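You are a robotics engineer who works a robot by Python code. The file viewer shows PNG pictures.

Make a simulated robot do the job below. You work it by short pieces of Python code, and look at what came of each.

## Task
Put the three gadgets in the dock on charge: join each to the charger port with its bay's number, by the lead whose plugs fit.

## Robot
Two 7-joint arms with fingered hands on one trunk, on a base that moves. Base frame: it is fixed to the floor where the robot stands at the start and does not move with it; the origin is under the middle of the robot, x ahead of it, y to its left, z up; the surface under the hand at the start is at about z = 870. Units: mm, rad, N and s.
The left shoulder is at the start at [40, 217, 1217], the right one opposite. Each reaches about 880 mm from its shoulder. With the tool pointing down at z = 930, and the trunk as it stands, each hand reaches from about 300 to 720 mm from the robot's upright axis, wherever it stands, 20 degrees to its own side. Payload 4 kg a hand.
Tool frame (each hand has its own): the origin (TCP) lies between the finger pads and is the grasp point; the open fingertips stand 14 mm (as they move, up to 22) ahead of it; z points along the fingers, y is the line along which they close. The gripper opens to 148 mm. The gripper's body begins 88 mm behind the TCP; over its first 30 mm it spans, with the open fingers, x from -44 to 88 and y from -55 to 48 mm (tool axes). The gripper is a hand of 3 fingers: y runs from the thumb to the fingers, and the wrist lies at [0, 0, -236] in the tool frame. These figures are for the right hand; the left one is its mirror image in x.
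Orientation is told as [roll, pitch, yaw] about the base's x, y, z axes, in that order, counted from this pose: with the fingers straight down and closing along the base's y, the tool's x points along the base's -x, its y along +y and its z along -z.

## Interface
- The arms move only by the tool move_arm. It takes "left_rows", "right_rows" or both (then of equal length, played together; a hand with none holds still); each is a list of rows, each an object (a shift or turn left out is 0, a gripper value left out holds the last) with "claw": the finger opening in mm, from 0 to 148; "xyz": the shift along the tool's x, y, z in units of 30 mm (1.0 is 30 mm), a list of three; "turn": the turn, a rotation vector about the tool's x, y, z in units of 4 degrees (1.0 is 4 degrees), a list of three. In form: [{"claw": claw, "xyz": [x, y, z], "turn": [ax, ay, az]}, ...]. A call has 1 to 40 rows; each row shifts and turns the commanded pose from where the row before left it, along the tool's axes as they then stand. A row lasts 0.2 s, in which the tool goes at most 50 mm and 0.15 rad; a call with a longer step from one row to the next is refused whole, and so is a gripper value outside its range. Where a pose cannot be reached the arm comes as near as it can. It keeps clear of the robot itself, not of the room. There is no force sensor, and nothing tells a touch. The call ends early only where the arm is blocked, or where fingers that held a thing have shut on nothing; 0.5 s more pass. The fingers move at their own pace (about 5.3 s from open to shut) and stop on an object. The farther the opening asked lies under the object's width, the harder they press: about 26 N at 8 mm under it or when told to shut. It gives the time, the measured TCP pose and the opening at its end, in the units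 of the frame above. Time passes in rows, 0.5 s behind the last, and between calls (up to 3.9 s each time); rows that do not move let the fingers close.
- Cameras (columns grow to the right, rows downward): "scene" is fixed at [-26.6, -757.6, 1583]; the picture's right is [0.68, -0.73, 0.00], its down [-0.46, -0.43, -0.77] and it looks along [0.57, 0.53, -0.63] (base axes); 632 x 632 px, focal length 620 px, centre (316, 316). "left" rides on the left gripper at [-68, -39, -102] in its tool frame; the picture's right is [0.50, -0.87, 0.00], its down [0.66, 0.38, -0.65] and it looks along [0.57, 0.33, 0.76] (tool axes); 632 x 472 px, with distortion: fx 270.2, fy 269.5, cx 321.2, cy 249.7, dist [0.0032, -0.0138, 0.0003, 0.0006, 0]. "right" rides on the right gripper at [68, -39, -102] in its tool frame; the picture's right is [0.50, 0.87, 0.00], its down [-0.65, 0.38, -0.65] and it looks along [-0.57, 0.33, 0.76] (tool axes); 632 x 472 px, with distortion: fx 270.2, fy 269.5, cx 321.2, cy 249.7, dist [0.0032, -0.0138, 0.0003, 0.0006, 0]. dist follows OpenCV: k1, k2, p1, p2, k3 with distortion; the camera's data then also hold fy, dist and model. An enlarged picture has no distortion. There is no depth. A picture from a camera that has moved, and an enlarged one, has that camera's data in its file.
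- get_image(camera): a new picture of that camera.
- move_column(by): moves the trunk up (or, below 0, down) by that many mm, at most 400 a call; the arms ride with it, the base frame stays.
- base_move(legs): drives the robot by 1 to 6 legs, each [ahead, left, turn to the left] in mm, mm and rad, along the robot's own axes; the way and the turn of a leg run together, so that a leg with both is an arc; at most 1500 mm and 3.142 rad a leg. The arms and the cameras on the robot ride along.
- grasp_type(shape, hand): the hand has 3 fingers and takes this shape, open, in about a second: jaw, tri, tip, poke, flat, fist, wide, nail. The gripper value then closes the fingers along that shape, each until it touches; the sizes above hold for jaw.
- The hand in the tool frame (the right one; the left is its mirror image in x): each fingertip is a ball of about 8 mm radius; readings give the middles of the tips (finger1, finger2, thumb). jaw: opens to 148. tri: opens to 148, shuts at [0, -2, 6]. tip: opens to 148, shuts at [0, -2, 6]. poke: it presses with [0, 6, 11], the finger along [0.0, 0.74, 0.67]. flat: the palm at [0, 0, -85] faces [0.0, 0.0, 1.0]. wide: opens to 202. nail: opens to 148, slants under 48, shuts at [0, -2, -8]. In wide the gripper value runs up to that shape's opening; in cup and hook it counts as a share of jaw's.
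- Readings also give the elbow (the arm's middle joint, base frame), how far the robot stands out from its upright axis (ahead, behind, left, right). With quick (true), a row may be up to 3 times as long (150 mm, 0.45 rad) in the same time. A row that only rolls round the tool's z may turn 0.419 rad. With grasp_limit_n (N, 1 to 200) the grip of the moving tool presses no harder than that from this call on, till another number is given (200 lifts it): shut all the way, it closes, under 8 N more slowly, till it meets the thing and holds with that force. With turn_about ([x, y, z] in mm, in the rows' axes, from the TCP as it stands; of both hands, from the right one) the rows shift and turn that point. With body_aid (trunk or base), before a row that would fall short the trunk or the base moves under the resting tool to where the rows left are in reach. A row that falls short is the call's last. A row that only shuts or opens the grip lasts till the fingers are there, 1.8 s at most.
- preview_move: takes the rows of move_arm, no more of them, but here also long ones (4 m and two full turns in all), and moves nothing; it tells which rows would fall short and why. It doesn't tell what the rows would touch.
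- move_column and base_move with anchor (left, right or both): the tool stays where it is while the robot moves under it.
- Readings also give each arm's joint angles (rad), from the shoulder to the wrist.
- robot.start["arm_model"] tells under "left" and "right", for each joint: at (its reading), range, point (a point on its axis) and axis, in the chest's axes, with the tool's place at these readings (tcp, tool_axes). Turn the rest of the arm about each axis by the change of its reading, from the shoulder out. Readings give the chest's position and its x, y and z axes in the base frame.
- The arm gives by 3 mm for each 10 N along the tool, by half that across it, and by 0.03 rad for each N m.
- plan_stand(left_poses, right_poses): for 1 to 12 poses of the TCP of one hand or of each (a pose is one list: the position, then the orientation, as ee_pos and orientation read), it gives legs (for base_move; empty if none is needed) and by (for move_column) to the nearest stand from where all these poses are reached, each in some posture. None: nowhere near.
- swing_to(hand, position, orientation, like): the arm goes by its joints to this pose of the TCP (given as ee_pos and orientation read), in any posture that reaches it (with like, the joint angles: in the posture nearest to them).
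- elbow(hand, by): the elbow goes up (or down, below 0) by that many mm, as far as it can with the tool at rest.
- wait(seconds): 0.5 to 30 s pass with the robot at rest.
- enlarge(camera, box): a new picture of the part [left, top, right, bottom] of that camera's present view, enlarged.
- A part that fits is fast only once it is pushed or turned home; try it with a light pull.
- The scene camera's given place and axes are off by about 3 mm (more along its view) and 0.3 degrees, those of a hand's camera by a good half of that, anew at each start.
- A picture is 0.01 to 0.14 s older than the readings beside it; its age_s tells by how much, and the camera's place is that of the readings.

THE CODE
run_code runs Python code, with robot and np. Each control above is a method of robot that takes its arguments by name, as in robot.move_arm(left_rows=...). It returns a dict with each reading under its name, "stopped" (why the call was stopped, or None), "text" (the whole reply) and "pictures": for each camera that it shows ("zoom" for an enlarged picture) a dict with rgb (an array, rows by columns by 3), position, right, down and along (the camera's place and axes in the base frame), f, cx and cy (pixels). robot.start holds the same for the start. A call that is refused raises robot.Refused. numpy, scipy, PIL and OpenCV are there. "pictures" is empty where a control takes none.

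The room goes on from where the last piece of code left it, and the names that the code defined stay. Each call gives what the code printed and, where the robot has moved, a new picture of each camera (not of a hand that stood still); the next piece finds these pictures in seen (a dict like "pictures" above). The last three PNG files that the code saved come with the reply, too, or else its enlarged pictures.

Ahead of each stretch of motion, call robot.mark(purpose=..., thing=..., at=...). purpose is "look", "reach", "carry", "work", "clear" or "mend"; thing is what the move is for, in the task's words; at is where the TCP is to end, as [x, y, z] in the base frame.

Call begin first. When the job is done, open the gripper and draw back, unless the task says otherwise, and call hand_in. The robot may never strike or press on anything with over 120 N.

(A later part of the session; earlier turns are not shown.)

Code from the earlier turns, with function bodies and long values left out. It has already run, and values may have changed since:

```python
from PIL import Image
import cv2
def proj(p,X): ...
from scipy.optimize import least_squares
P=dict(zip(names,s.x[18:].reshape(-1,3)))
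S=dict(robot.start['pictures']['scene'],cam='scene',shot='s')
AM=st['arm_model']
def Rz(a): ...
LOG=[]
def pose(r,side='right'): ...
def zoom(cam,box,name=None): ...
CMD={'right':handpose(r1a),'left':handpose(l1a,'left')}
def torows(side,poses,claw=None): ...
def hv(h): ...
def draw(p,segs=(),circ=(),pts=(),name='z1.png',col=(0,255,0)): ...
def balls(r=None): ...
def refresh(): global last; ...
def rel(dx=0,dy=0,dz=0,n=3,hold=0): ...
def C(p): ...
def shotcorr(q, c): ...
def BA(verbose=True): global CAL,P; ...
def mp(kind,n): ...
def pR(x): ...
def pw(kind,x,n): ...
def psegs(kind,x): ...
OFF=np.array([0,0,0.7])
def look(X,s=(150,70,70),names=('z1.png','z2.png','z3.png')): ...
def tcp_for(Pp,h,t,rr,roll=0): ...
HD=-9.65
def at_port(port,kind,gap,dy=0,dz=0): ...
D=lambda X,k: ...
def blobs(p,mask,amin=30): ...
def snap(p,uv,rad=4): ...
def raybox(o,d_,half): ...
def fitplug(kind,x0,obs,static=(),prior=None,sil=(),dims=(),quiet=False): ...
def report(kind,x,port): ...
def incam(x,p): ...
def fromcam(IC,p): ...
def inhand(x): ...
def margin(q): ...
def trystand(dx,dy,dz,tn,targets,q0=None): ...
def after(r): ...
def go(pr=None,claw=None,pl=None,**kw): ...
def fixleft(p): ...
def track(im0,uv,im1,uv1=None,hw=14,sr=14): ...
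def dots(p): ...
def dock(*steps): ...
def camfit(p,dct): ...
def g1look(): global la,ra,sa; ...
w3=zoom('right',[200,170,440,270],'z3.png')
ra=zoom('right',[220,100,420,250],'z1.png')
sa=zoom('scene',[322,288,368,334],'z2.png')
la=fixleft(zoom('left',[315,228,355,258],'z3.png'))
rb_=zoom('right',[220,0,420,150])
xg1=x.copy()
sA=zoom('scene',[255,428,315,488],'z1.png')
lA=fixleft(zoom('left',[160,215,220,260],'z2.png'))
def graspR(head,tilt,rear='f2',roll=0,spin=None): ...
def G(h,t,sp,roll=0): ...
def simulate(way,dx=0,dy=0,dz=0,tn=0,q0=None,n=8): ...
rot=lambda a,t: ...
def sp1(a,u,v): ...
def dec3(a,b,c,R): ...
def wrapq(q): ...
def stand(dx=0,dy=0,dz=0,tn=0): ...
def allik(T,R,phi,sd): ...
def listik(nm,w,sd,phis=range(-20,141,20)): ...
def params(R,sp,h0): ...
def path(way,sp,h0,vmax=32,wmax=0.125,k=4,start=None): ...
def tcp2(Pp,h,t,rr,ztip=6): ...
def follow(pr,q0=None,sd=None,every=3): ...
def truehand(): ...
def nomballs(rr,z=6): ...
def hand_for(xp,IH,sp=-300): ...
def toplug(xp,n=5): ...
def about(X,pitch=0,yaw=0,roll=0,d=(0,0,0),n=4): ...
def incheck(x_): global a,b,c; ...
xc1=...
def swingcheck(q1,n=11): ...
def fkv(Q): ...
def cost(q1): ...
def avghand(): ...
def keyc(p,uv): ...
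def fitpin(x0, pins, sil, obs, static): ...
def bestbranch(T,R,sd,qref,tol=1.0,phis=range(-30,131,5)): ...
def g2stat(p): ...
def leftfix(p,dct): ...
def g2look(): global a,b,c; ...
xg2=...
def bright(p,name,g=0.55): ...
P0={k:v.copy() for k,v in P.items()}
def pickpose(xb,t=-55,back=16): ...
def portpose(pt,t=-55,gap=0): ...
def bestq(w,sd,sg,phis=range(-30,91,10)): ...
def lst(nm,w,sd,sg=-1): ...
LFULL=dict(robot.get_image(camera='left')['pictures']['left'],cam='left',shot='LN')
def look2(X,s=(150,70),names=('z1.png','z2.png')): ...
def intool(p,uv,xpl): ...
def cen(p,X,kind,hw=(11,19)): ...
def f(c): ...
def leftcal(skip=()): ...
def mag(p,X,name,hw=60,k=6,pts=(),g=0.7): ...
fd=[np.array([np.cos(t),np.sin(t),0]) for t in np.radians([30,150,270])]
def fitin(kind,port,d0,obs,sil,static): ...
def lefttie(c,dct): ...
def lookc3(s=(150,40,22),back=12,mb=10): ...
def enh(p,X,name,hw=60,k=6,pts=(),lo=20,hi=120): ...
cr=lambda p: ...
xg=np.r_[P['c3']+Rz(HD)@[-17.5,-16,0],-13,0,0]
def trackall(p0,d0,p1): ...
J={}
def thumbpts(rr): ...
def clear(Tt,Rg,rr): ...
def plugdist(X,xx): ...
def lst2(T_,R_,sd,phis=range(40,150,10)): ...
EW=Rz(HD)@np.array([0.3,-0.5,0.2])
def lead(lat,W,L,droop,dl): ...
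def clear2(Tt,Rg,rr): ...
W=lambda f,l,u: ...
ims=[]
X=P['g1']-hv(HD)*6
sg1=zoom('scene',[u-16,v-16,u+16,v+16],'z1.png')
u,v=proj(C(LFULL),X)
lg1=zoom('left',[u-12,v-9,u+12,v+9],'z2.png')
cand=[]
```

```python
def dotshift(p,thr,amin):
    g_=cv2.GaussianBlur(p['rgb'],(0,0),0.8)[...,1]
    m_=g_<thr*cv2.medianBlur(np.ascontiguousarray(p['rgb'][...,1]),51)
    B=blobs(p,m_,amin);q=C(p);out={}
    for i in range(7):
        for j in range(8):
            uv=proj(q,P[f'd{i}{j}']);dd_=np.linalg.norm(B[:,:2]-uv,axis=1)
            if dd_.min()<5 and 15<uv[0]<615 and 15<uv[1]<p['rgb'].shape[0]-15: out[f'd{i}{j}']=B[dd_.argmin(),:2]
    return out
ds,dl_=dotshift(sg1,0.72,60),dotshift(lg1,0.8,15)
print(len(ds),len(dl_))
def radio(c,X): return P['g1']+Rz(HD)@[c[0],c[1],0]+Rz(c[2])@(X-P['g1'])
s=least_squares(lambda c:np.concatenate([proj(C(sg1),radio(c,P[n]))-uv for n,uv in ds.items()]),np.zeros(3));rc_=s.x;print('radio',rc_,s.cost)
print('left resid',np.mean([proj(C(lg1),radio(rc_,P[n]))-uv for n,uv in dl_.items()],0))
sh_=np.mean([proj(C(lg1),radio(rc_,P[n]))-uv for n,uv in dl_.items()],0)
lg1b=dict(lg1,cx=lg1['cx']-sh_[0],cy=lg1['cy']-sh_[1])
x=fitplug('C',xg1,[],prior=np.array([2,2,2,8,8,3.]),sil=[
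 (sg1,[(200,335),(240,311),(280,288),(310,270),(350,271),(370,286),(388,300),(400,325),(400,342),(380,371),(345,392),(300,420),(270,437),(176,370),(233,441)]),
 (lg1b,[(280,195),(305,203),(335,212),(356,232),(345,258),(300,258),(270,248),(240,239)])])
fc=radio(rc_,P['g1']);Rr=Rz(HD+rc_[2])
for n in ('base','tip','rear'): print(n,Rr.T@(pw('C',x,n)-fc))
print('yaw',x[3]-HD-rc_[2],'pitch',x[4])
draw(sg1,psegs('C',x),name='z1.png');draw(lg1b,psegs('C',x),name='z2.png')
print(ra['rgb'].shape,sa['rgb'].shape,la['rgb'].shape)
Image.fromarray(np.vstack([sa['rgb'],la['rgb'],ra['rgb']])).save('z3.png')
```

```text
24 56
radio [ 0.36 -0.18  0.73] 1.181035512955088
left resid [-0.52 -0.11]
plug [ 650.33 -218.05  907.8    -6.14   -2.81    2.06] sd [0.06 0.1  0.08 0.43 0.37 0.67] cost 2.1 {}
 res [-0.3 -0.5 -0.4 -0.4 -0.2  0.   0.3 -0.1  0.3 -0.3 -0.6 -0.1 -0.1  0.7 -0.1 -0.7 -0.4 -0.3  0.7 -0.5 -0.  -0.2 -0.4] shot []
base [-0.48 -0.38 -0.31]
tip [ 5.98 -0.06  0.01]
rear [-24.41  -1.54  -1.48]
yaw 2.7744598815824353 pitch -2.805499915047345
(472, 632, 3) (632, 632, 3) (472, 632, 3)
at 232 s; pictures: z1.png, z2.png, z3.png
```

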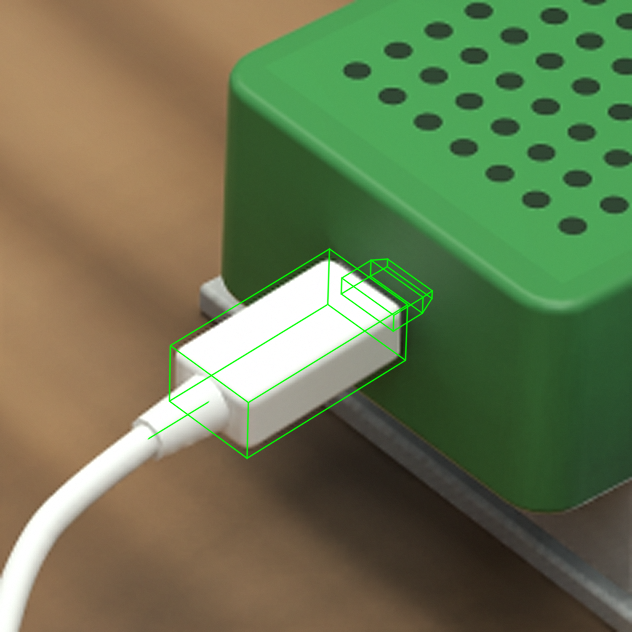

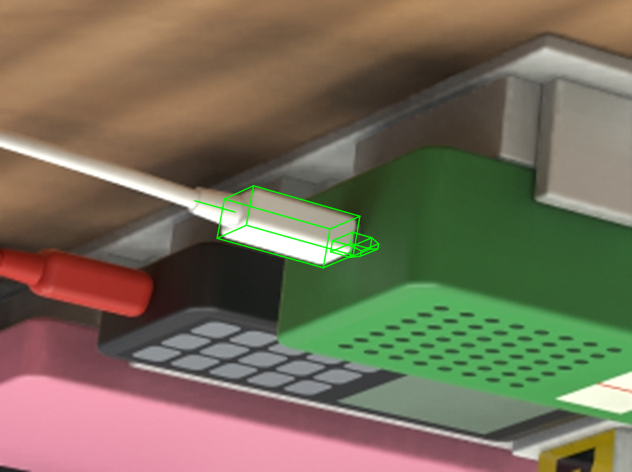

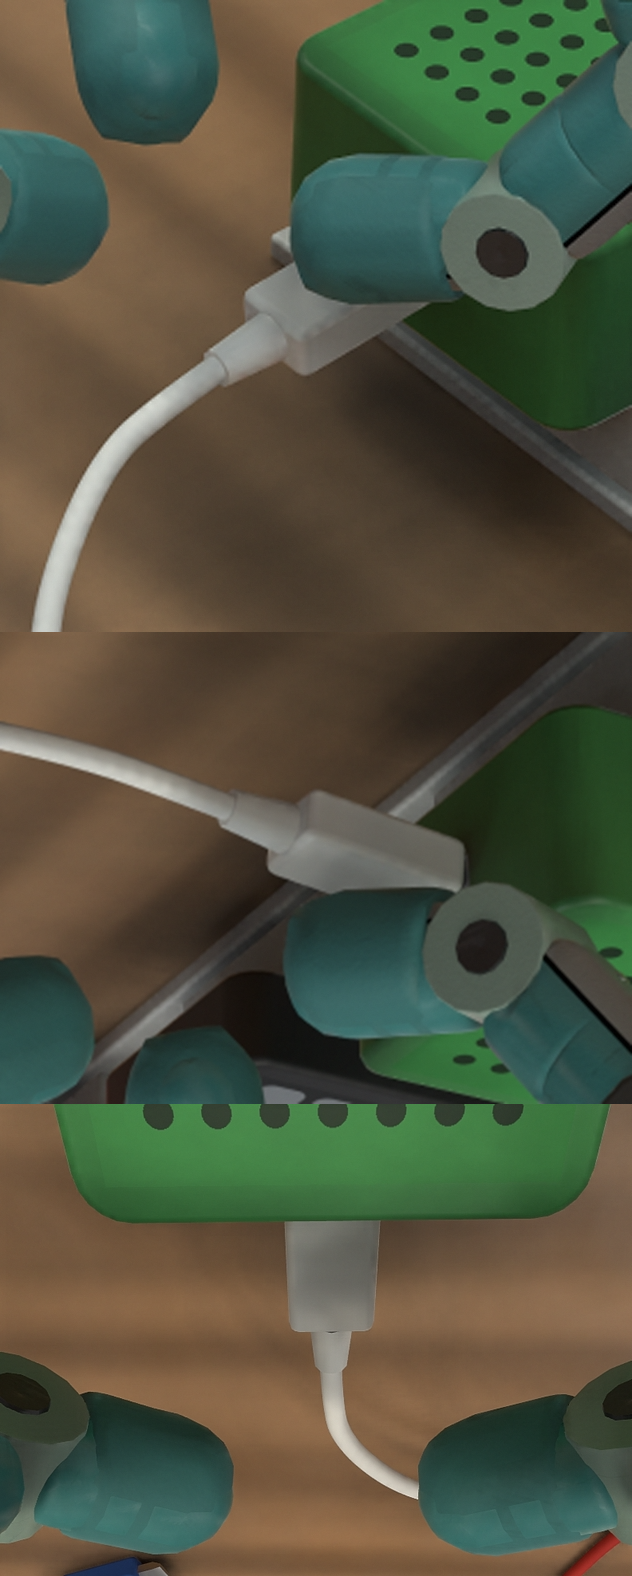

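```python
xg1n=x.copy()
X=P['g3']-hv(HD)*8
u,v=proj(C(S),X);sg3=zoom('scene',[u-16,v-16,u+16,v+16])
u,v=proj(C(LFULL),X);lg3=fixleft(zoom('left',[u-16,v-12,u+16,v+12]))
ar,br,cr_=look(P0['c2']-hv(HD)*12,s=(120,36,36))
Image.fromarray(ar['rgb']).save('z1.png');Image.fromarray(br['rgb']).save('z2.png');Image.fromarray(lg3['rgb']).save('z3.png')
print(xg, D(xg[:3],'g3'));print(xc1,D(xc1[:3],'c1'));print(xg2,D(xg2[:3],'g2'))
for l_ in LOG[:40]: print(str(l_)[:200])
```

```text
eft_ee_pos: [420.2, 138.2, 1161.7]\nleft_orientation: [0.004, 0.002, 0.352]\nleft_opening: 147.6\nleft_shape: jaw\nleft_fingertips: [[-71.1, 40.9, 6.8], [71.7, 
{'stopped': None, 'text': "clock: 10.9\nleft_ee_pos: [512.2, 74.9, 1074.2]\nleft_orientation: [0.2, 0.328, 2.445]\nleft_opening: 147.6\nleft_shape: jaw\nleft_fingertips: [[-71.1, 40.9, 6.8], [71.7, 40
{'stopped': None, 'text': "clock: 12.9\nleft_ee_pos: [512.0, 74.5, 1074.6]\nleft_orientation: [0.198, 0.328, 2.445]\nleft_opening: 147.6\nleft_shape: jaw\nleft_fingertips: [[-71.1, 40.9, 6.8], [71.7, 
{'stopped': None, 'text': "clock: 15.3\nleft_ee_pos: [512.2, 74.7, 1074.5]\nleft_orientation: [0.2, 0.328, 2.445]\nleft_opening: 147.6\nleft_shape: jaw\nleft_fingertips: [[-71.1, 40.9, 6.8], [71.7, 40
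{'stopped': None, 'text': "clock: 17.0\nleft_ee_pos: [512.3, 74.7, 1074.5]\nleft_orientation: [0.2, 0.328, 2.445]\nleft_opening: 147.6\nleft_shape: jaw\nleft_fingertips: [[-71.1, 40.9, 6.8], [71.7, 40
{'stopped': None, 'text': "clock: 19.5\nleft_ee_pos: [512.3, 74.7, 1074.5]\nleft_orientation: [0.2, 0.328, 2.445]\nleft_opening: 147.6\nleft_shape: jaw\nleft_fingertips: [[-71.1, 40.9, 6.8], [71.7, 40
{'stopped': None, 'text': "clock: 21.2\nleft_ee_pos: [512.4, 74.7, 1074.4]\nleft_orientation: [0.2, 0.328, 2.445]\nleft_opening: 147.6\nleft_shape: jaw\nleft_fingertips: [[-71.1, 40.9, 6.8], [71.7, 40
{'stopped': None, 'text': "clock: 22.4\nleft_ee_pos: [512.5, 74.8, 1074.5]\nleft_orientation: [0.2, 0.328, 2.445]\nleft_opening: 147.6\nleft_shape: jaw\nleft_fingertips: [[-71.1, 40.9, 6.8], [71.7, 40
{'stopped': None, 'text': 'clock: 23.3\nleft_ee_pos: [512.3, 74.6, 1074.4]\nleft_orientation: [0.2, 0.328, 2.445]\nleft_opening: 147.6\nleft_shape: jaw\nleft_fingertips: [[-71.1, 40.9, 6.8], [71.7, 40
{'stopped': None, 'text': "clock: 26.1\nleft_ee_pos: [512.3, 74.6, 1074.4]\nleft_orientation: [0.2, 0.328, 2.445]\nleft_opening: 147.6\nleft_shape: jaw\nleft_fingertips: [[-71.1, 40.9, 6.8], [71.7, 40
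{'stopped': None, 'text': "clock: 28.2\nleft_ee_pos: [512.3, 74.5, 1074.5]\nleft_orientation: [0.2, 0.328, 2.445]\nleft_opening: 147.6\nleft_shape: jaw\nleft_fingertips: [[-71.1, 40.9, 6.8], [71.7, 40
{'stopped': None, 'text': "clock: 30.3\nleft_ee_pos: [512.3, 74.6, 1074.5]\nleft_orientation: [0.2, 0.328, 2.445]\nleft_opening: 147.6\nleft_shape: jaw\nleft_fingertips: [[-71.1, 40.9, 6.8], [71.7, 40
{'stopped': None, 'text': "clock: 32.4\nleft_ee_pos: [512.4, 74.7, 1074.4]\nleft_orientation: [0.2, 0.328, 2.445]\nleft_opening: 147.6\nleft_shape: jaw\nleft_fingertips: [[-71.1, 40.9, 6.8], [71.7, 40
{'stopped': None, 'text': "clock: 37.9\nleft_ee_pos: [512.4, 74.4, 1074.5]\nleft_orientation: [0.2, 0.328, 2.445]\nleft_opening: 147.6\nleft_shape: jaw\nleft_fingertips: [[-71.1, 40.9, 6.8], [71.7, 40
{'stopped': None, 'text': "clock: 38.4\nleft_ee_pos: [512.5, 74.6, 1074.4]\nleft_orientation: [0.2, 0.328, 2.445]\nleft_opening: 147.6\nleft_shape: jaw\nleft_fingertips: [[-71.1, 40.9, 6.8], [71.7, 40
{'stopped': None, 'text': 'clock: 40.7\nleft_ee_pos: [512.6, 75.4, 1075.6]\nleft_orientation: [0.2, 0.328, 2.445]\nleft_opening: 147.6\nleft_shape: jaw\nleft_fingertips: [[-71.1, 40.9, 6.8], [71.7, 40
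{'stopped': None, 'text': "clock: 42.2\nleft_ee_pos: [512.0, 75.5, 1076.1]\nleft_orientation: [0.2, 0.328, 2.445]\nleft_opening: 147.6\nleft_shape: jaw\nleft_fingertips: [[-71.1, 40.9, 6.8], [71.7, 40
{'stopped': None, 'text': "clock: 43.8\nleft_ee_pos: [511.5, 75.6, 1076.2]\nleft_orientation: [0.2, 0.328, 2.445]\nleft_opening: 147.6\nleft_shape: jaw\nleft_fingertips: [[-71.1, 40.9, 6.8], [71.7, 40
{'stopped': None, 'text': "clock: 45.5\nleft_ee_pos: [511.3, 75.8, 1076.6]\nleft_orientation: [0.2, 0.328, 2.445]\nleft_opening: 147.6\nleft_shape: jaw\nleft_fingertips: [[-71.1, 40.9, 6.8], [71.7, 40
{'stopped': None, 'text': "clock: 46.8\nleft_ee_pos: [510.1, 77.1, 1076.4]\nleft_orientation: [0.2, 0.33, 2.445]\nleft_opening: 147.6\nleft_shape: jaw\nleft_fingertips: [[-71.1, 40.9, 6.8], [71.7, 40.
{'stopped': None, 'text': "clock: 48.0\nleft_ee_pos: [511.0, 76.6, 1075.2]\nleft_orientation: [0.2, 0.328, 2.445]\nleft_opening: 147.6\nleft_shape: jaw\nleft_fingertips: [[-71.1, 40.9, 6.8], [71.7, 40
{'stopped': None, 'text': "clock: 48.9\nleft_ee_pos: [511.2, 76.3, 1075.2]\nleft_orientation: [0.198, 0.328, 2.445]\nleft_opening: 147.6\nleft_shape: jaw\nleft_fingertips: [[-71.1, 40.9, 6.8], [71.7, 
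{'stopped': None, 'text': "clock: 50.5\nleft_ee_pos: [511.8, 74.2, 1075.3]\nleft_orientation: [0.2, 0.328, 2.445]\nleft_opening: 147.6\nleft_shape: jaw\nleft_fingertips: [[-71.1, 40.9, 6.8], [71.7, 40
{'stopped': None, 'text': "clock: 53.4\nleft_ee_pos: [511.7, 73.9, 1074.9]\nleft_orientation: [0.2, 0.328, 2.445]\nleft_opening: 147.6\nleft_shape: jaw\nleft_fingertips: [[-71.1, 40.9, 6.8], [71.7, 40
{'stopped': None, 'text': "clock: 55.9\nleft_ee_pos: [511.5, 74.0, 1074.9]\nleft_orientation: [0.2, 0.328, 2.445]\nleft_opening: 147.6\nleft_shape: jaw\nleft_fingertips: [[-71.1, 40.9, 6.8], [71.7, 40
{'stopped': None, 'text': 'clock: 56.8\nleft_ee_pos: [511.6, 74.1, 1075.0]\nleft_orientation: [0.2, 0.328, 2.445]\nleft_opening: 147.6\nleft_shape: jaw\nleft_fingertips: [[-71.1, 40.9, 6.8], [71.7, 40
{'stopped': None, 'text': "clock: 62.4\nleft_ee_pos: [511.5, 74.1, 1075.0]\nleft_orientation: [0.2, 0.328, 2.445]\nleft_opening: 147.6\nleft_shape: jaw\nleft_fingertips: [[-71.1, 40.9, 6.8], [71.7, 40
{'stopped': None, 'text': "clock: 65.8\nleft_ee_pos: [511.5, 74.1, 1075.0]\nleft_orientation: [0.2, 0.328, 2.445]\nleft_opening: 147.6\nleft_shape: jaw\nleft_fingertips: [[-71.1, 40.9, 6.8], [71.7, 40
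{'stopped': None, 'text': "clock: 69.8\nleft_ee_pos: [511.4, 74.0, 1075.0]\nleft_orientation: [0.2, 0.328, 2.445]\nleft_opening: 147.6\nleft_shape: jaw\nleft_fingertips: [[-71.1, 40.9, 6.8], [71.7, 40
{'stopped': None, 'text': "clock: 71.5\nleft_ee_pos: [511.5, 74.1, 1075.0]\nleft_orientation: [0.2, 0.328, 2.445]\nleft_opening: 147.6\nleft_shape: jaw\nleft_fingertips: [[-71.1, 40.9, 6.8], [71.7, 40
{'stopped': None, 'text': "clock: 77.7\nleft_ee_pos: [511.5, 74.1, 1075.0]\nleft_orientation: [0.2, 0.328, 2.445]\nleft_opening: 147.6\nleft_shape: jaw\nleft_fingertips: [[-71.1, 40.9, 6.8], [71.7, 40
{'stopped': None, 'text': "clock: 79.0\nleft_ee_pos: [511.5, 74.0, 1074.9]\nleft_orientation: [0.2, 0.328, 2.445]\nleft_opening: 147.6\nleft_shape: jaw\nleft_fingertips: [[-71.1, 40.9, 6.8], [71.7, 40
{'stopped': None, 'text': "clock: 80.4\nleft_ee_pos: [511.6, 74.0, 1074.8]\nleft_orientation: [0.2, 0.328, 2.445]\nleft_opening: 147.6\nleft_shape: jaw\nleft_fingertips: [[-71.1, 40.9, 6.8], [71.7, 40
{'stopped': None, 'text': "clock: 82.0\nleft_ee_pos: [509.6, 75.5, 1076.4]\nleft_orientation: [0.198, 0.328, 2.445]\nleft_opening: 147.6\nleft_shape: jaw\nleft_fingertips: [[-71.1, 40.9, 6.8], [71.7, 
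{'stopped': None, 'text': "clock: 83.6\nleft_ee_pos: [510.1, 75.4, 1076.2]\nleft_orientation: [0.2, 0.328, 2.445]\nleft_opening: 147.6\nleft_shape: jaw\nleft_fingertips: [[-71.1, 40.9, 6.8], [71.7, 40
{'stopped': None, 'text': "clock: 84.9\nleft_ee_pos: [512.0, 75.5, 1075.6]\nleft_orientation: [0.2, 0.328, 2.445]\nleft_opening: 147.6\nleft_shape: jaw\nleft_fingertips: [[-71.1, 40.9, 6.8], [71.7, 40
{'stopped': None, 'text': "clock: 87.5\nleft_ee_pos: [511.9, 75.5, 1075.5]\nleft_orientation: [0.2, 0.328, 2.445]\nleft_opening: 147.6\nleft_shape: jaw\nleft_fingertips: [[-71.1, 40.9, 6.8], [71.7, 40
{'stopped': None, 'text': "clock: 90.6\nleft_ee_pos: [511.9, 75.5, 1075.5]\nleft_orientation: [0.2, 0.328, 2.445]\nleft_opening: 147.6\nleft_shape: jaw\nleft_fingertips: [[-71.1, 40.9, 6.8], [71.7, 40
{'stopped': None, 'text': "clock: 96.7\nleft_ee_pos: [512.2, 75.5, 1075.5]\nleft_orientation: [0.2, 0.328, 2.445]\nleft_opening: 147.6\nleft_shape: jaw\nleft_fingertips: [[-71.1, 40.9, 6.8], [71.7, 40
{'stopped': None, 'text': "clock: 99.7\nleft_ee_pos: [512.0, 75.5, 1075.6]\nleft_orientation: [0.2, 0.328, 2.445]\nleft_opening: 147.6\nleft_shape: jaw\nleft_fingertips: [[-71.1, 40.9, 6.8], [71.7, 40
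at 232 s; pictures: z1.png, z2.png, z3.png
```

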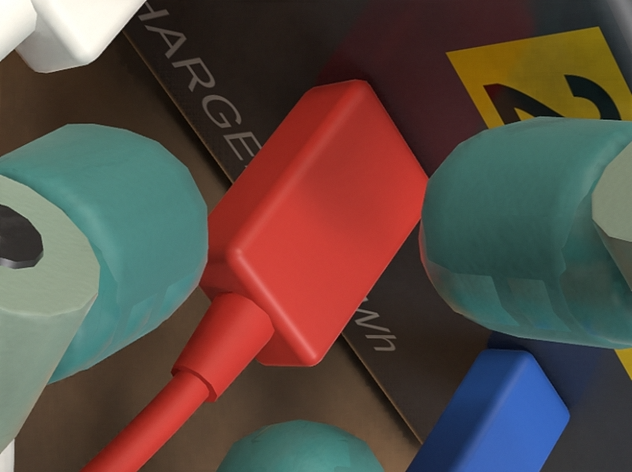

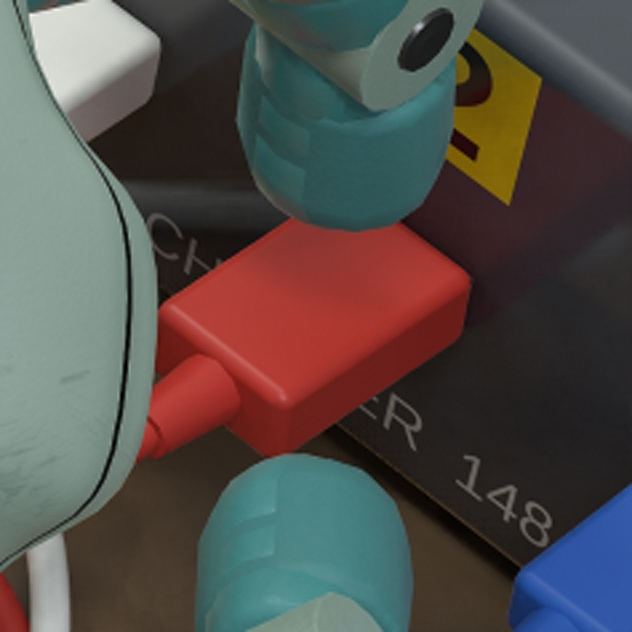

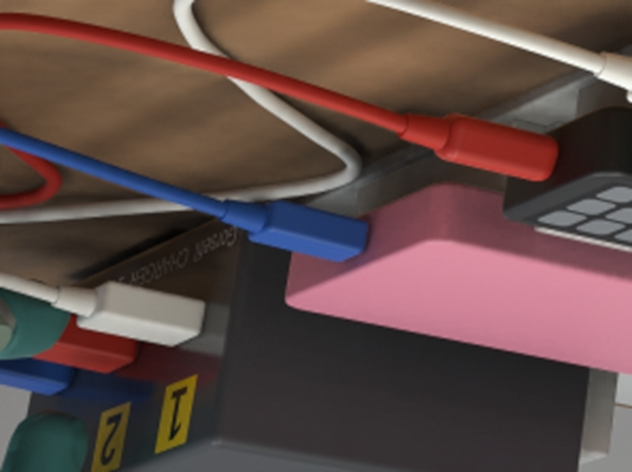

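```python
x=fitplug('A2',np.array([602,-512.4,902.4,-9,0,0.]),[],static=[(ar,{'lab2bl':(446,52),'lab2tl':(598,27.5)})],prior=np.array([2,2,2,8,8,3.]),
 sil=[(ar,[(230,190),(260,150),(295,107),(325,83),(345,80),(380,102),(400,135),(418,162),(400,237),(375,277),(350,316),(330,345),(285,365)]),
      (br,[(415,233),(440,253),(455,264),(467,300),(464,318),(440,345),(400,372),(350,407),(310,437),(245,440),(190,278),(230,252),(275,223)])],quiet=True)
print(D(x[:3],'c2'),x[3]-HD,'tip',D(pw('A2',x,'tip'),'c2'),'rear',D(pw('A2',x,'rear'),'c2'))
print('g3',xg, D(xg[:3],'g3'));print('c1',xc1,D(xc1[:3],'c1'));print('g2',xg2,D(xg2[:3],'g2'))
for l_ in LOG:
    if 36<l_['clock']<60: print(l_['clock'],l_['chest axes'][2],l_['right_opening'],D(np.array(l_['right_ee_pos']),'g1').round(1),l_['right_orientation'],l_['right_joint angles'],l_['robot x, y, heading'])
Image.fromarray(sg3['rgb']).save('z1.png')
Image.fromarray(np.vstack([w3['rgb'],rb_['rgb']])).save('z2.png')
```

```text
plug [ 601.99 -512.46  902.77  -10.54   -0.83   -1.  ] sd [0.09 0.07 0.11 0.25 0.34 0.72] cost 19.8 {}
[0.39 0.18 0.36] -0.8933739295574448 tip [9.29 0.04 0.49] rear [-25.67   0.58  -0.02]
g3 [ 574.95 -562.91  875.1   -13.      0.      0.  ] [ -18.01 -179.94  -25.2 ]
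c1 [ 608.09 -475.37  902.52   -9.72   -1.44   -0.14] [ 0.22 -0.33  0.16]
g2 [ 636.82 -297.64  900.97   -9.34   -0.49   19.17] [0.31 0.18 0.12]
37.9 [0.0055, 0.0001, 1.0] 14.5 [-49.    1.7  -1. ] [0.115, -0.231, 2.402] [-1.141, 2.555, 0.183, 1.26, -0.744, 1.178, -0.953] [-9.7, 1.0, 0.353]
38.4 [0.0055, 0.0002, 1.0] 14.5 [-48.4   1.3  -0.7] [0.115, -0.231, 2.404] [-1.141, 2.555, 0.185, 1.257, -0.745, 1.18, -0.955] [-9.7, 1.0, 0.353]
40.7 [0.0054, 0.0001, 1.0] 14.4 [-48.8   2.9  -0. ] [0.115, -0.231, 2.402] [-0.916, 2.553, 0.175, 1.279, -0.855, 1.426, -0.993] [-9.7, 1.0, 0.353]
42.2 [0.0054, 0.0001, 1.0] 14.3 [-34.2  -0.3  -3.6] [0.103, -0.176, 2.414] [-0.949, 2.492, 0.311, 1.26, -1.031, 1.447, -0.913] [-9.7, 1.0, 0.353]
43.8 [0.0046, 0.0003, 1.0] 14.3 [-29.9   1.8  -3.9] [0.103, -0.178, 2.416] [-0.976, 2.482, 0.354, 1.225, -1.072, 1.485, -0.922] [-9.8, 1.1, 0.353]
45.5 [0.0036, 0.0008, 1.0] 11.2 [-26.    1.2  -3.6] [0.108, -0.178, 2.421] [-0.991, 2.492, 0.356, 1.196, -1.07, 1.504, -0.946] [-9.8, 1.1, 0.353]
46.8 [0.0024, 0.0014, 1.0] 10.8 [-25.    1.1  -3. ] [0.111, -0.18, 2.425] [-1.002, 2.498, 0.358, 1.169, -1.068, 1.522, -0.974] [-9.8, 1.1, 0.353]
48.0 [0.0027, 0.0009, 1.0] 10.5 [-23.   -0.2  -3.5] [0.108, -0.179, 2.486] [-1.004, 2.501, 0.358, 1.168, -1.08, 1.525, -1.028] [-9.7, 1.0, 0.353]
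48.9 [0.0028, 0.0005, 1.0] 9.3 [-22.9   0.3  -3.9] [0.105, -0.178, 2.53] [-1.005, 2.503, 0.36, 1.166, -1.089, 1.529, -1.07] [-9.7, 1.0, 0.353]
50.5 [0.0053, 0.0003, 1.0] 8.5 [-25.6  -0.5  -3.3] [0.105, -0.173, 2.45] [-0.977, 2.478, 0.37, 1.222, -1.101, 1.497, -0.948] [-9.6, 1.0, 0.353]
53.4 [0.0054, 0.0, 1.0] 30.4 [-40.4   1.3  22.7] [0.105, -0.172, 2.447] [-0.904, 2.454, 0.393, 1.288, -1.157, 1.548, -0.909] [-9.7, 1.0, 0.353]
55.9 [0.0047, -0.0003, 1.0] 98.9 [-103.3  -39.3   83.4] [-0.006, -0.001, 1.656] [-0.443, 2.332, 0.223, 1.794, -1.318, 1.354, 0.232] [-9.7, 1.0, 0.353]
56.8 [0.0048, -0.0002, 1.0] 144.3 [-103.4  -39.2   83.3] [-0.004, 0.001, 1.656] [-0.443, 2.334, 0.223, 1.794, -1.316, 1.356, 0.23] [-9.7, 1.0, 0.353]
at 232 s; pictures: z1.png, z2.png
```

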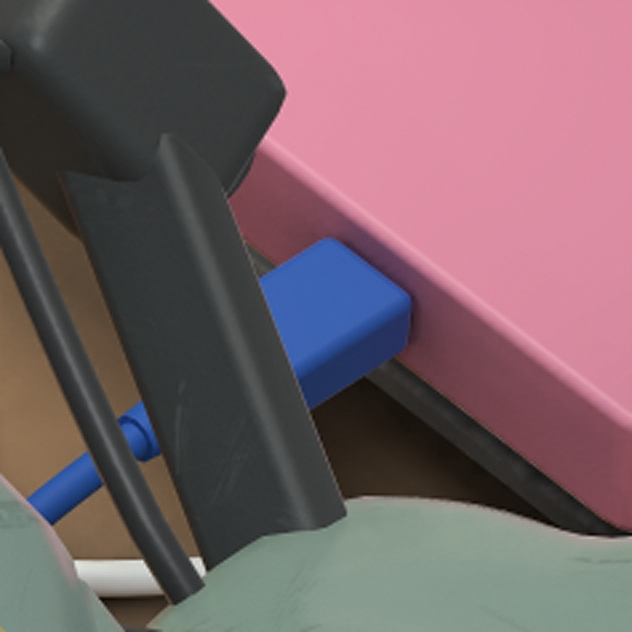

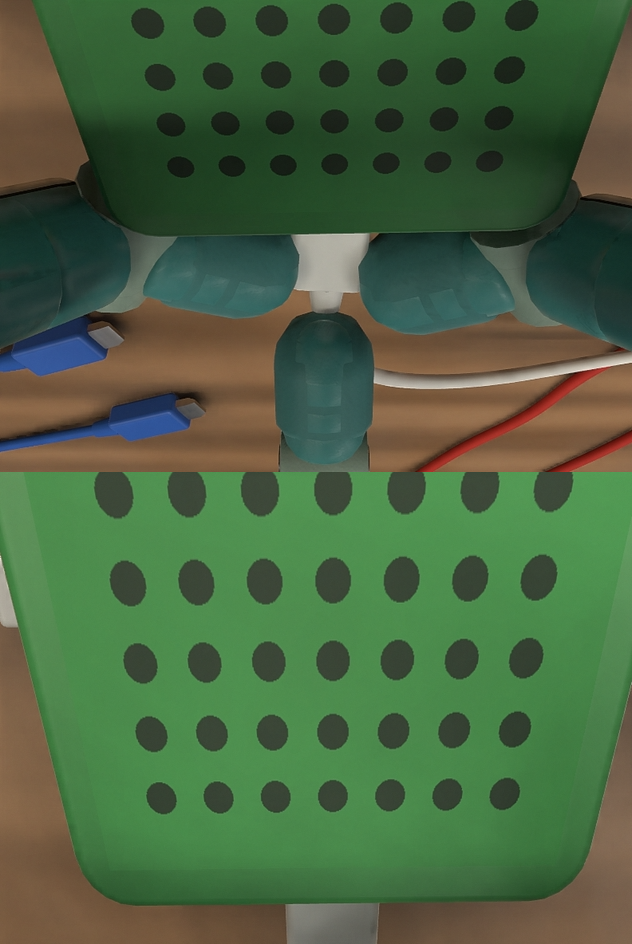

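```python
for l_ in LOG:
    if l_['clock']>135:
        T_,R_=pose(l_,'right')
        k_=min(('g3','c3','c2'),key=lambda k:np.linalg.norm(T_-P[k]))
        if np.linalg.norm(T_-P[k_])<60: print(l_['clock'],k_,l_['chest axes'][2][:2],l_['right_opening'],D(T_,k_).round(1),params(R_,-300,-10).round(1),l_['right_fingertips'])
print('radio top',D(P['d00'],'g1'),D(P['d60'],'g1'),'g2',D(P['g2'],'g1'))
print(fd,OFF,J)
```

```text
135.7 c2 [0.0044, -0.0009] 18.7 [-28.6   0.5  14.1] [ -10.4  -55.  -300.     0.1] [[10.1, 6.1, 4.3], [-14.4, 9.6, 5.8], [0.0, -16.4, 5.4]]
136.8 c2 [0.0041, -0.0009] 18.7 [-25.3   0.8  13.9] [ -10.4  -54.9 -300.     0. ] [[10.1, 6.1, 4.3], [-13.6, 7.4, 6.3], [0.0, -16.4, 5.4]]
138.9 c2 [0.0034, -0.0008] 17.3 [-20.4   1.   13.4] [ -10.4  -54.8 -300.     0. ] [[3.2, 0.9, -1.3], [-12.1, 9.0, 4.5], [0.4, -13.6, 3.5]]
140.6 c2 [0.0029, -0.0006] 16.4 [-16.    0.1  13.8] [ -10.4  -54.6 -300.    -0.1] [[1.5, 0.1, -1.0], [-12.1, 9.0, 4.5], [0.0, -14.0, 4.9]]
142.8 c2 [0.0049, -0.001] 17.8 [-18.4  -0.3  12.3] [ -10.3  -55.1 -300.     0.1] [[10.4, 5.5, 2.5], [-12.7, 8.0, 5.6], [-0.5, -16.2, 5.0]]
165.2 g3 [0.0039, -0.0006] 12.7 [-36.   -0.2  11.6] [ -12.6  -54.9 -300.     0.6] [[7.2, 5.4, 3.9], [-11.6, 7.3, 6.0], [-0.2, -14.2, 5.2]]
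166.7 g3 [0.0038, -0.0006] 12.7 [-26.   -0.6  13.9] [ -11.4  -54.  -300.     2.1] [[7.2, 5.4, 3.9], [-11.6, 7.3, 6.0], [-0.2, -14.2, 5.2]]
167.7 g3 [0.0036, -0.0005] 12.6 [-22.8   0.7  12. ] [ -11.2  -54.  -300.     2.2] [[7.2, 5.4, 3.9], [-13.0, 9.4, 6.2], [0.1, -13.6, 5.1]]
169.3 g3 [0.0034, -0.0004] 12.6 [-20.5   0.5  12.5] [ -11.2  -54.  -300.     2.2] [[3.4, 2.5, 1.7], [-10.1, 9.8, 5.1], [-0.6, -11.7, 4.4]]
171.3 g3 [0.0038, -0.0006] 8.0 [-14.6   2.3  12.6] [ -11.3  -54.1 -300.     2.2] [[7.3, 3.8, 4.7], [-8.7, 5.8, 5.5], [0.1, -11.0, 5.3]]
174.0 g3 [0.004, -0.0004] 25.1 [-20.3   3.7   1.8] [ -17.7  -61.  -300.     0.8] [[17.3, 11.7, 6.6], [-19.7, 9.6, 5.5], [-0.2, -21.2, 6.5]]
177.6 g3 [0.0038, -0.0004] 14.4 [-20.3  -0.2   7.8] [ -11.4  -44.5 -300.     0.5] [[6.9, 4.2, 2.1], [-13.5, 7.1, 5.0], [-0.3, -14.2, 5.4]]
178.7 g3 [0.0034, -0.0002] 14.5 [-18.3   2.    7.5] [ -11.4  -44.4 -300.     0.6] [[6.9, 4.2, 2.1], [-12.9, 5.5, 4.6], [-0.3, -14.2, 5.4]]
180.3 g3 [0.0025, 0.0003] 12.6 [-15.3   1.    8. ] [ -11.4  -44.4 -300.     0.6] [[5.3, 2.0, 1.0], [-12.6, 6.2, 6.0], [-0.4, -12.9, 6.4]]
182.0 g3 [0.002, 0.0001] 13.2 [-11.1   1.1   8.1] [ -11.5  -44.5 -300.     0.5] [[3.9, 2.2, 1.4], [-11.6, 7.3, 4.9], [0.1, -13.6, 5.8]]
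183.5 g3 [0.004, -0.0003] 13.1 [-14.5   1.5   8.6] [ -11.3  -44.8 -300.     0.5] [[5.6, 3.3, 1.4], [-12.6, 6.3, 6.0], [0.1, -13.6, 5.8]]
197.6 c3 [0.0036, -0.001] 14.4 [-39.7   0.5  13.8] [ -12.8  -53.7 -300.     1.1] [[9.1, 5.3, 4.4], [-12.1, 7.1, 4.6], [0.6, -15.0, 5.8]]
199.4 c3 [0.0036, -0.0009] 14.5 [-30.1  -0.3  14.6] [  -8.3  -54.5 -300.     2.7] [[9.1, 5.3, 4.4], [-12.7, 7.8, 6.1], [0.2, -12.5, 4.8]]
201.1 c3 [0.0034, -0.0007] 13.6 [-37.7 -14.6 -13.9] [ -12.5  -54.6 -300.     0.1] [[9.5, 5.8, 4.4], [-13.0, 8.8, 6.2], [0.0, -14.4, 6.3]]
203.2 c3 [0.0028, -0.0001] 15.3 [-37.6 -14.2 -16.4] [ -12.6  -54.6 -300.     0.2] [[7.3, 4.4, 3.3], [-12.1, 8.8, 4.9], [0.3, -11.7, 3.7]]
205.1 c3 [0.0035, -0.001] 14.2 [-29.3   1.4  14.3] [  -8.2  -53.5 -300.    -2.4] [[9.7, 6.2, 4.0], [-12.7, 8.2, 4.4], [-0.5, -14.5, 5.9]]
206.1 c3 [0.0036, -0.0011] 14.2 [-28.8   0.5  15.5] [  -8.7  -52.7 -300.     3.7] [[9.7, 6.2, 4.0], [-12.7, 8.2, 4.4], [-0.5, -14.5, 5.9]]
207.8 c3 [0.0036, -0.001] 13.1 [-24.1   0.2  13.4] [  -8.7  -52.7 -300.     3.7] [[9.7, 6.2, 4.0], [-11.0, 5.1, 4.4], [0.2, -12.1, 4.9]]
209.9 c3 [0.0031, -0.0007] 22.7 [-25.9   4.6   1.6] [  -9.3  -62.8 -300.    -5.9] [[17.1, 9.4, 6.5], [-16.9, 10.3, 6.2], [0.2, -18.8, 5.9]]
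213.3 c3 [0.0036, -0.0011] 13.8 [-25.6   3.9   8.5] [  -8.8  -48.5 -300.     0.9] [[6.8, 3.2, 2.7], [-12.6, 9.1, 6.4], [-0.7, -12.6, 5.7]]
214.7 c3 [0.0034, -0.0009] 13.7 [-23.1   1.6   8. ] [  -7.6  -49.5 -300.     3. ] [[6.5, 2.7, 2.6], [-11.9, 8.6, 4.9], [-0.7, -12.6, 5.7]]
216.3 c3 [0.0022, -0.0004] 12.9 [-20.1   0.7   8.8] [  -7.7  -49.7 -300.     3.1] [[3.5, 1.7, 1.3], [-11.0, 7.8, 5.0], [0.4, -11.9, 4.8]]
218.2 c3 [0.0018, 0.0] 13.3 [-16.1   0.9   8.9] [  -7.8  -50.8 -300.     0.4] [[4.4, 1.6, 0.5], [-11.0, 7.8, 5.0], [0.2, -12.5, 4.6]]
219.7 c3 [0.0035, -0.0012] 13.3 [-18.3   0.9   8.6] [  -8.   -50.9 -300.     0.3] [[3.7, 2.7, 0.8], [-11.2, 8.9, 6.0], [0.2, -12.5, 4.6]]
220.8 c3 [0.0037, -0.001] 12.9 [-19.9   3.3   7. ] [  -7.9  -50.8 -300.     0.3] [[5.4, 3.6, 1.8], [-11.2, 8.9, 6.0], [-0.5, -12.1, 4.5]]
224.7 c2 [0.0035, -0.0009] 23.6 [-28.9   1.7  14.8] [ -10.9  -54.7 -300.     0.1] [[17.5, 9.3, 5.0], [-17.0, 9.9, 6.0], [0.0, -20.3, 5.5]]
226.3 c2 [0.0028, -0.0008] 14.0 [-23.8   0.9  10.7] [ -11.   -54.8 -300.    -0. ] [[5.1, 3.1, 1.7], [-12.2, 10.2, 5.4], [0.2, -13.7, 6.3]]
227.5 c2 [0.0023, -0.0005] 14.5 [-23.1  -0.7  11.9] [ -11.1  -54.7 -300.    -0. ] [[3.6, 1.9, -0.2], [-12.3, 9.5, 5.5], [0.2, -13.7, 6.3]]
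228.4 c2 [0.0023, -0.0007] 14.4 [-24.    0.1  10.2] [ -11.2  -54.8 -300.    -0.1] [[3.6, 1.9, -0.2], [-12.3, 9.5, 5.5], [0.5, -14.1, 5.0]]
230.0 c2 [0.0038, -0.001] 15.0 [-25.1   2.9  10.9] [ -11.   -54.9 -300.    -0.3] [[8.6, 4.9, 4.2], [-12.9, 10.1, 6.3], [-0.2, -14.7, 6.7]]
231.9 c2 [0.0036, -0.0008] 23.5 [-31.   -0.2  11.7] [ -10.9  -54.9 -300.    -0.1] [[17.4, 10.1, 5.8], [-18.8, 9.7, 6.3], [-0.4, -19.7, 5.7]]
radio top [13.27 18.03 14.87] [ 13.23 -18.03  14.86] g2 [ -0.4  -81.47  -7.27]
[array([0.87, 0.5 , 0.  ]), array([-0.87,  0.5 ,  0.  ]), array([-0., -1.,  0.])] [0.  0.  0.7] {14.3: (array([  0.  , -26.71, -15.73]), array([  0.  , -47.33, -43.59])), 20: (array([  0.  , -31.37, -15.99]), array([  0.  , -51.19, -44.  ]))}
at 232 s; pictures: none, as the robot has not moved
```

```python
sw=zoom('scene',[310,290,400,380],'z1.png')
u,v=proj(C(LFULL),P['g1']-hv(HD)*50);lw_=fixleft(zoom('left',[u-36,v-27,u+36,v+27],'z2.png'))
T,R=CMD['right'];pp_=params(R,-300,-10)
W=lambda f,l,u:list(T+Rz(HD)@np.array([f,l,u],float))
Gp=lambda f,l,u:list(P['g1']+Rz(HD)@np.array([f,l,u],float)-EW)
print(np.array(AM['right']['range']))
for tl in (-55,-50):
    og=[-9.5,tl,-300,0]
    way=[W(-2,0,15)+list(pp_),W(-8,4,42)+list(pp_),Gp(-42,-150,72)+[-10,(tl-55)/2,-300,0],Gp(-36,-8,45)+og,Gp(-30,-1.5,20)+og]
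    pr=path(way,-300,-10,vmax=32)
    follow(pr)
    print(robot.preview_move(right_rows=torows('right',pr,24))['text'])
```

```text
[[-1.15  2.97]
 [-0.4   2.57]
 [-2.57  2.57]
 [ 0.03  2.51]
 [-2.86  2.86]
 [-2.86  2.86]
 [-3.    3.  ]]
0 [ 571. -507.  923.] [ 1.75  2.28 -1.69  1.33 -1.69  0.72 -2.51] 0.0 elbow [ 127. -354. 1064.] wrist [ 381. -470. 1058.]
3 [ 568. -471.  969.] [ 1.56  2.32 -1.58  1.51 -1.75  0.69 -2.26] 0.0 elbow [ 110. -356. 1108.] wrist [ 378. -436. 1104.]
6 [ 580. -382.  979.] [ 1.59  2.31 -1.54  1.83 -2.19  0.84 -1.83] 0.0 elbow [ 111. -356. 1101.] wrist [ 390. -348. 1114.]
9 [ 595. -292.  974.] [ 1.62  2.23 -1.57  2.07 -2.53  1.04 -1.51] 0.0 elbow [ 143. -356. 1095.] wrist [ 405. -259. 1110.]
12 [ 615. -217.  950.] [ 1.57  2.07 -1.65  2.19 -2.81  1.17 -1.22] 0.0 elbow [ 199. -349. 1102.] wrist [ 425. -185. 1085.]
14 [ 620. -213.  928.] [ 1.73  2.06 -1.8   2.17 -2.86  1.19 -1.25] 1.2 elbow [ 205. -347. 1076.] wrist [ 430. -183. 1064.]
every row is in reach
right fingertips at the last pose, as now bent (base frame): [[637.0, -217.0, 941.0], [616.0, -232.0, 915.0], [623.0, -197.0, 916.0]]
0 [ 571. -507.  923.] [ 1.75  2.28 -1.69  1.33 -1.69  0.72 -2.51] 0.0 elbow [ 127. -354. 1064.] wrist [ 381. -470. 1058.]
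3 [ 568. -471.  969.] [ 1.55  2.31 -1.57  1.51 -1.75  0.7  -2.27] 0.0 elbow [ 111. -356. 1109.] wrist [ 379. -436. 1105.]
6 [ 580. -382.  979.] [ 1.58  2.3  -1.52  1.81 -2.16  0.89 -1.87] 0.0 elbow [ 116. -357. 1104.] wrist [ 395. -349. 1121.]
9 [ 595. -292.  974.] [ 1.61  2.2  -1.53  2.04 -2.46  1.12 -1.6 ] 0.0 elbow [ 152. -356. 1098.] wrist [ 414. -261. 1122.]
12 [ 615. -217.  950.] [ 1.32  2.05 -1.47  2.14 -2.65  1.11 -1.18] 0.0 elbow [ 210. -345. 1143.] wrist [ 437. -187. 1101.]
14 [ 620. -213.  928.] [ 1.34  2.02 -1.54  2.13 -2.72  1.09 -1.12] 0.0 elbow [ 220. -343. 1136.] wrist [ 442. -184. 1079.]
every row is in reach
right fingertips at the last pose, as now bent (base frame): [[638.0, -217.0, 939.0], [615.0, -231.0, 915.0], [622.0, -197.0, 917.0]]
at 232 s; pictures: scene, z1.png, z2.png
```

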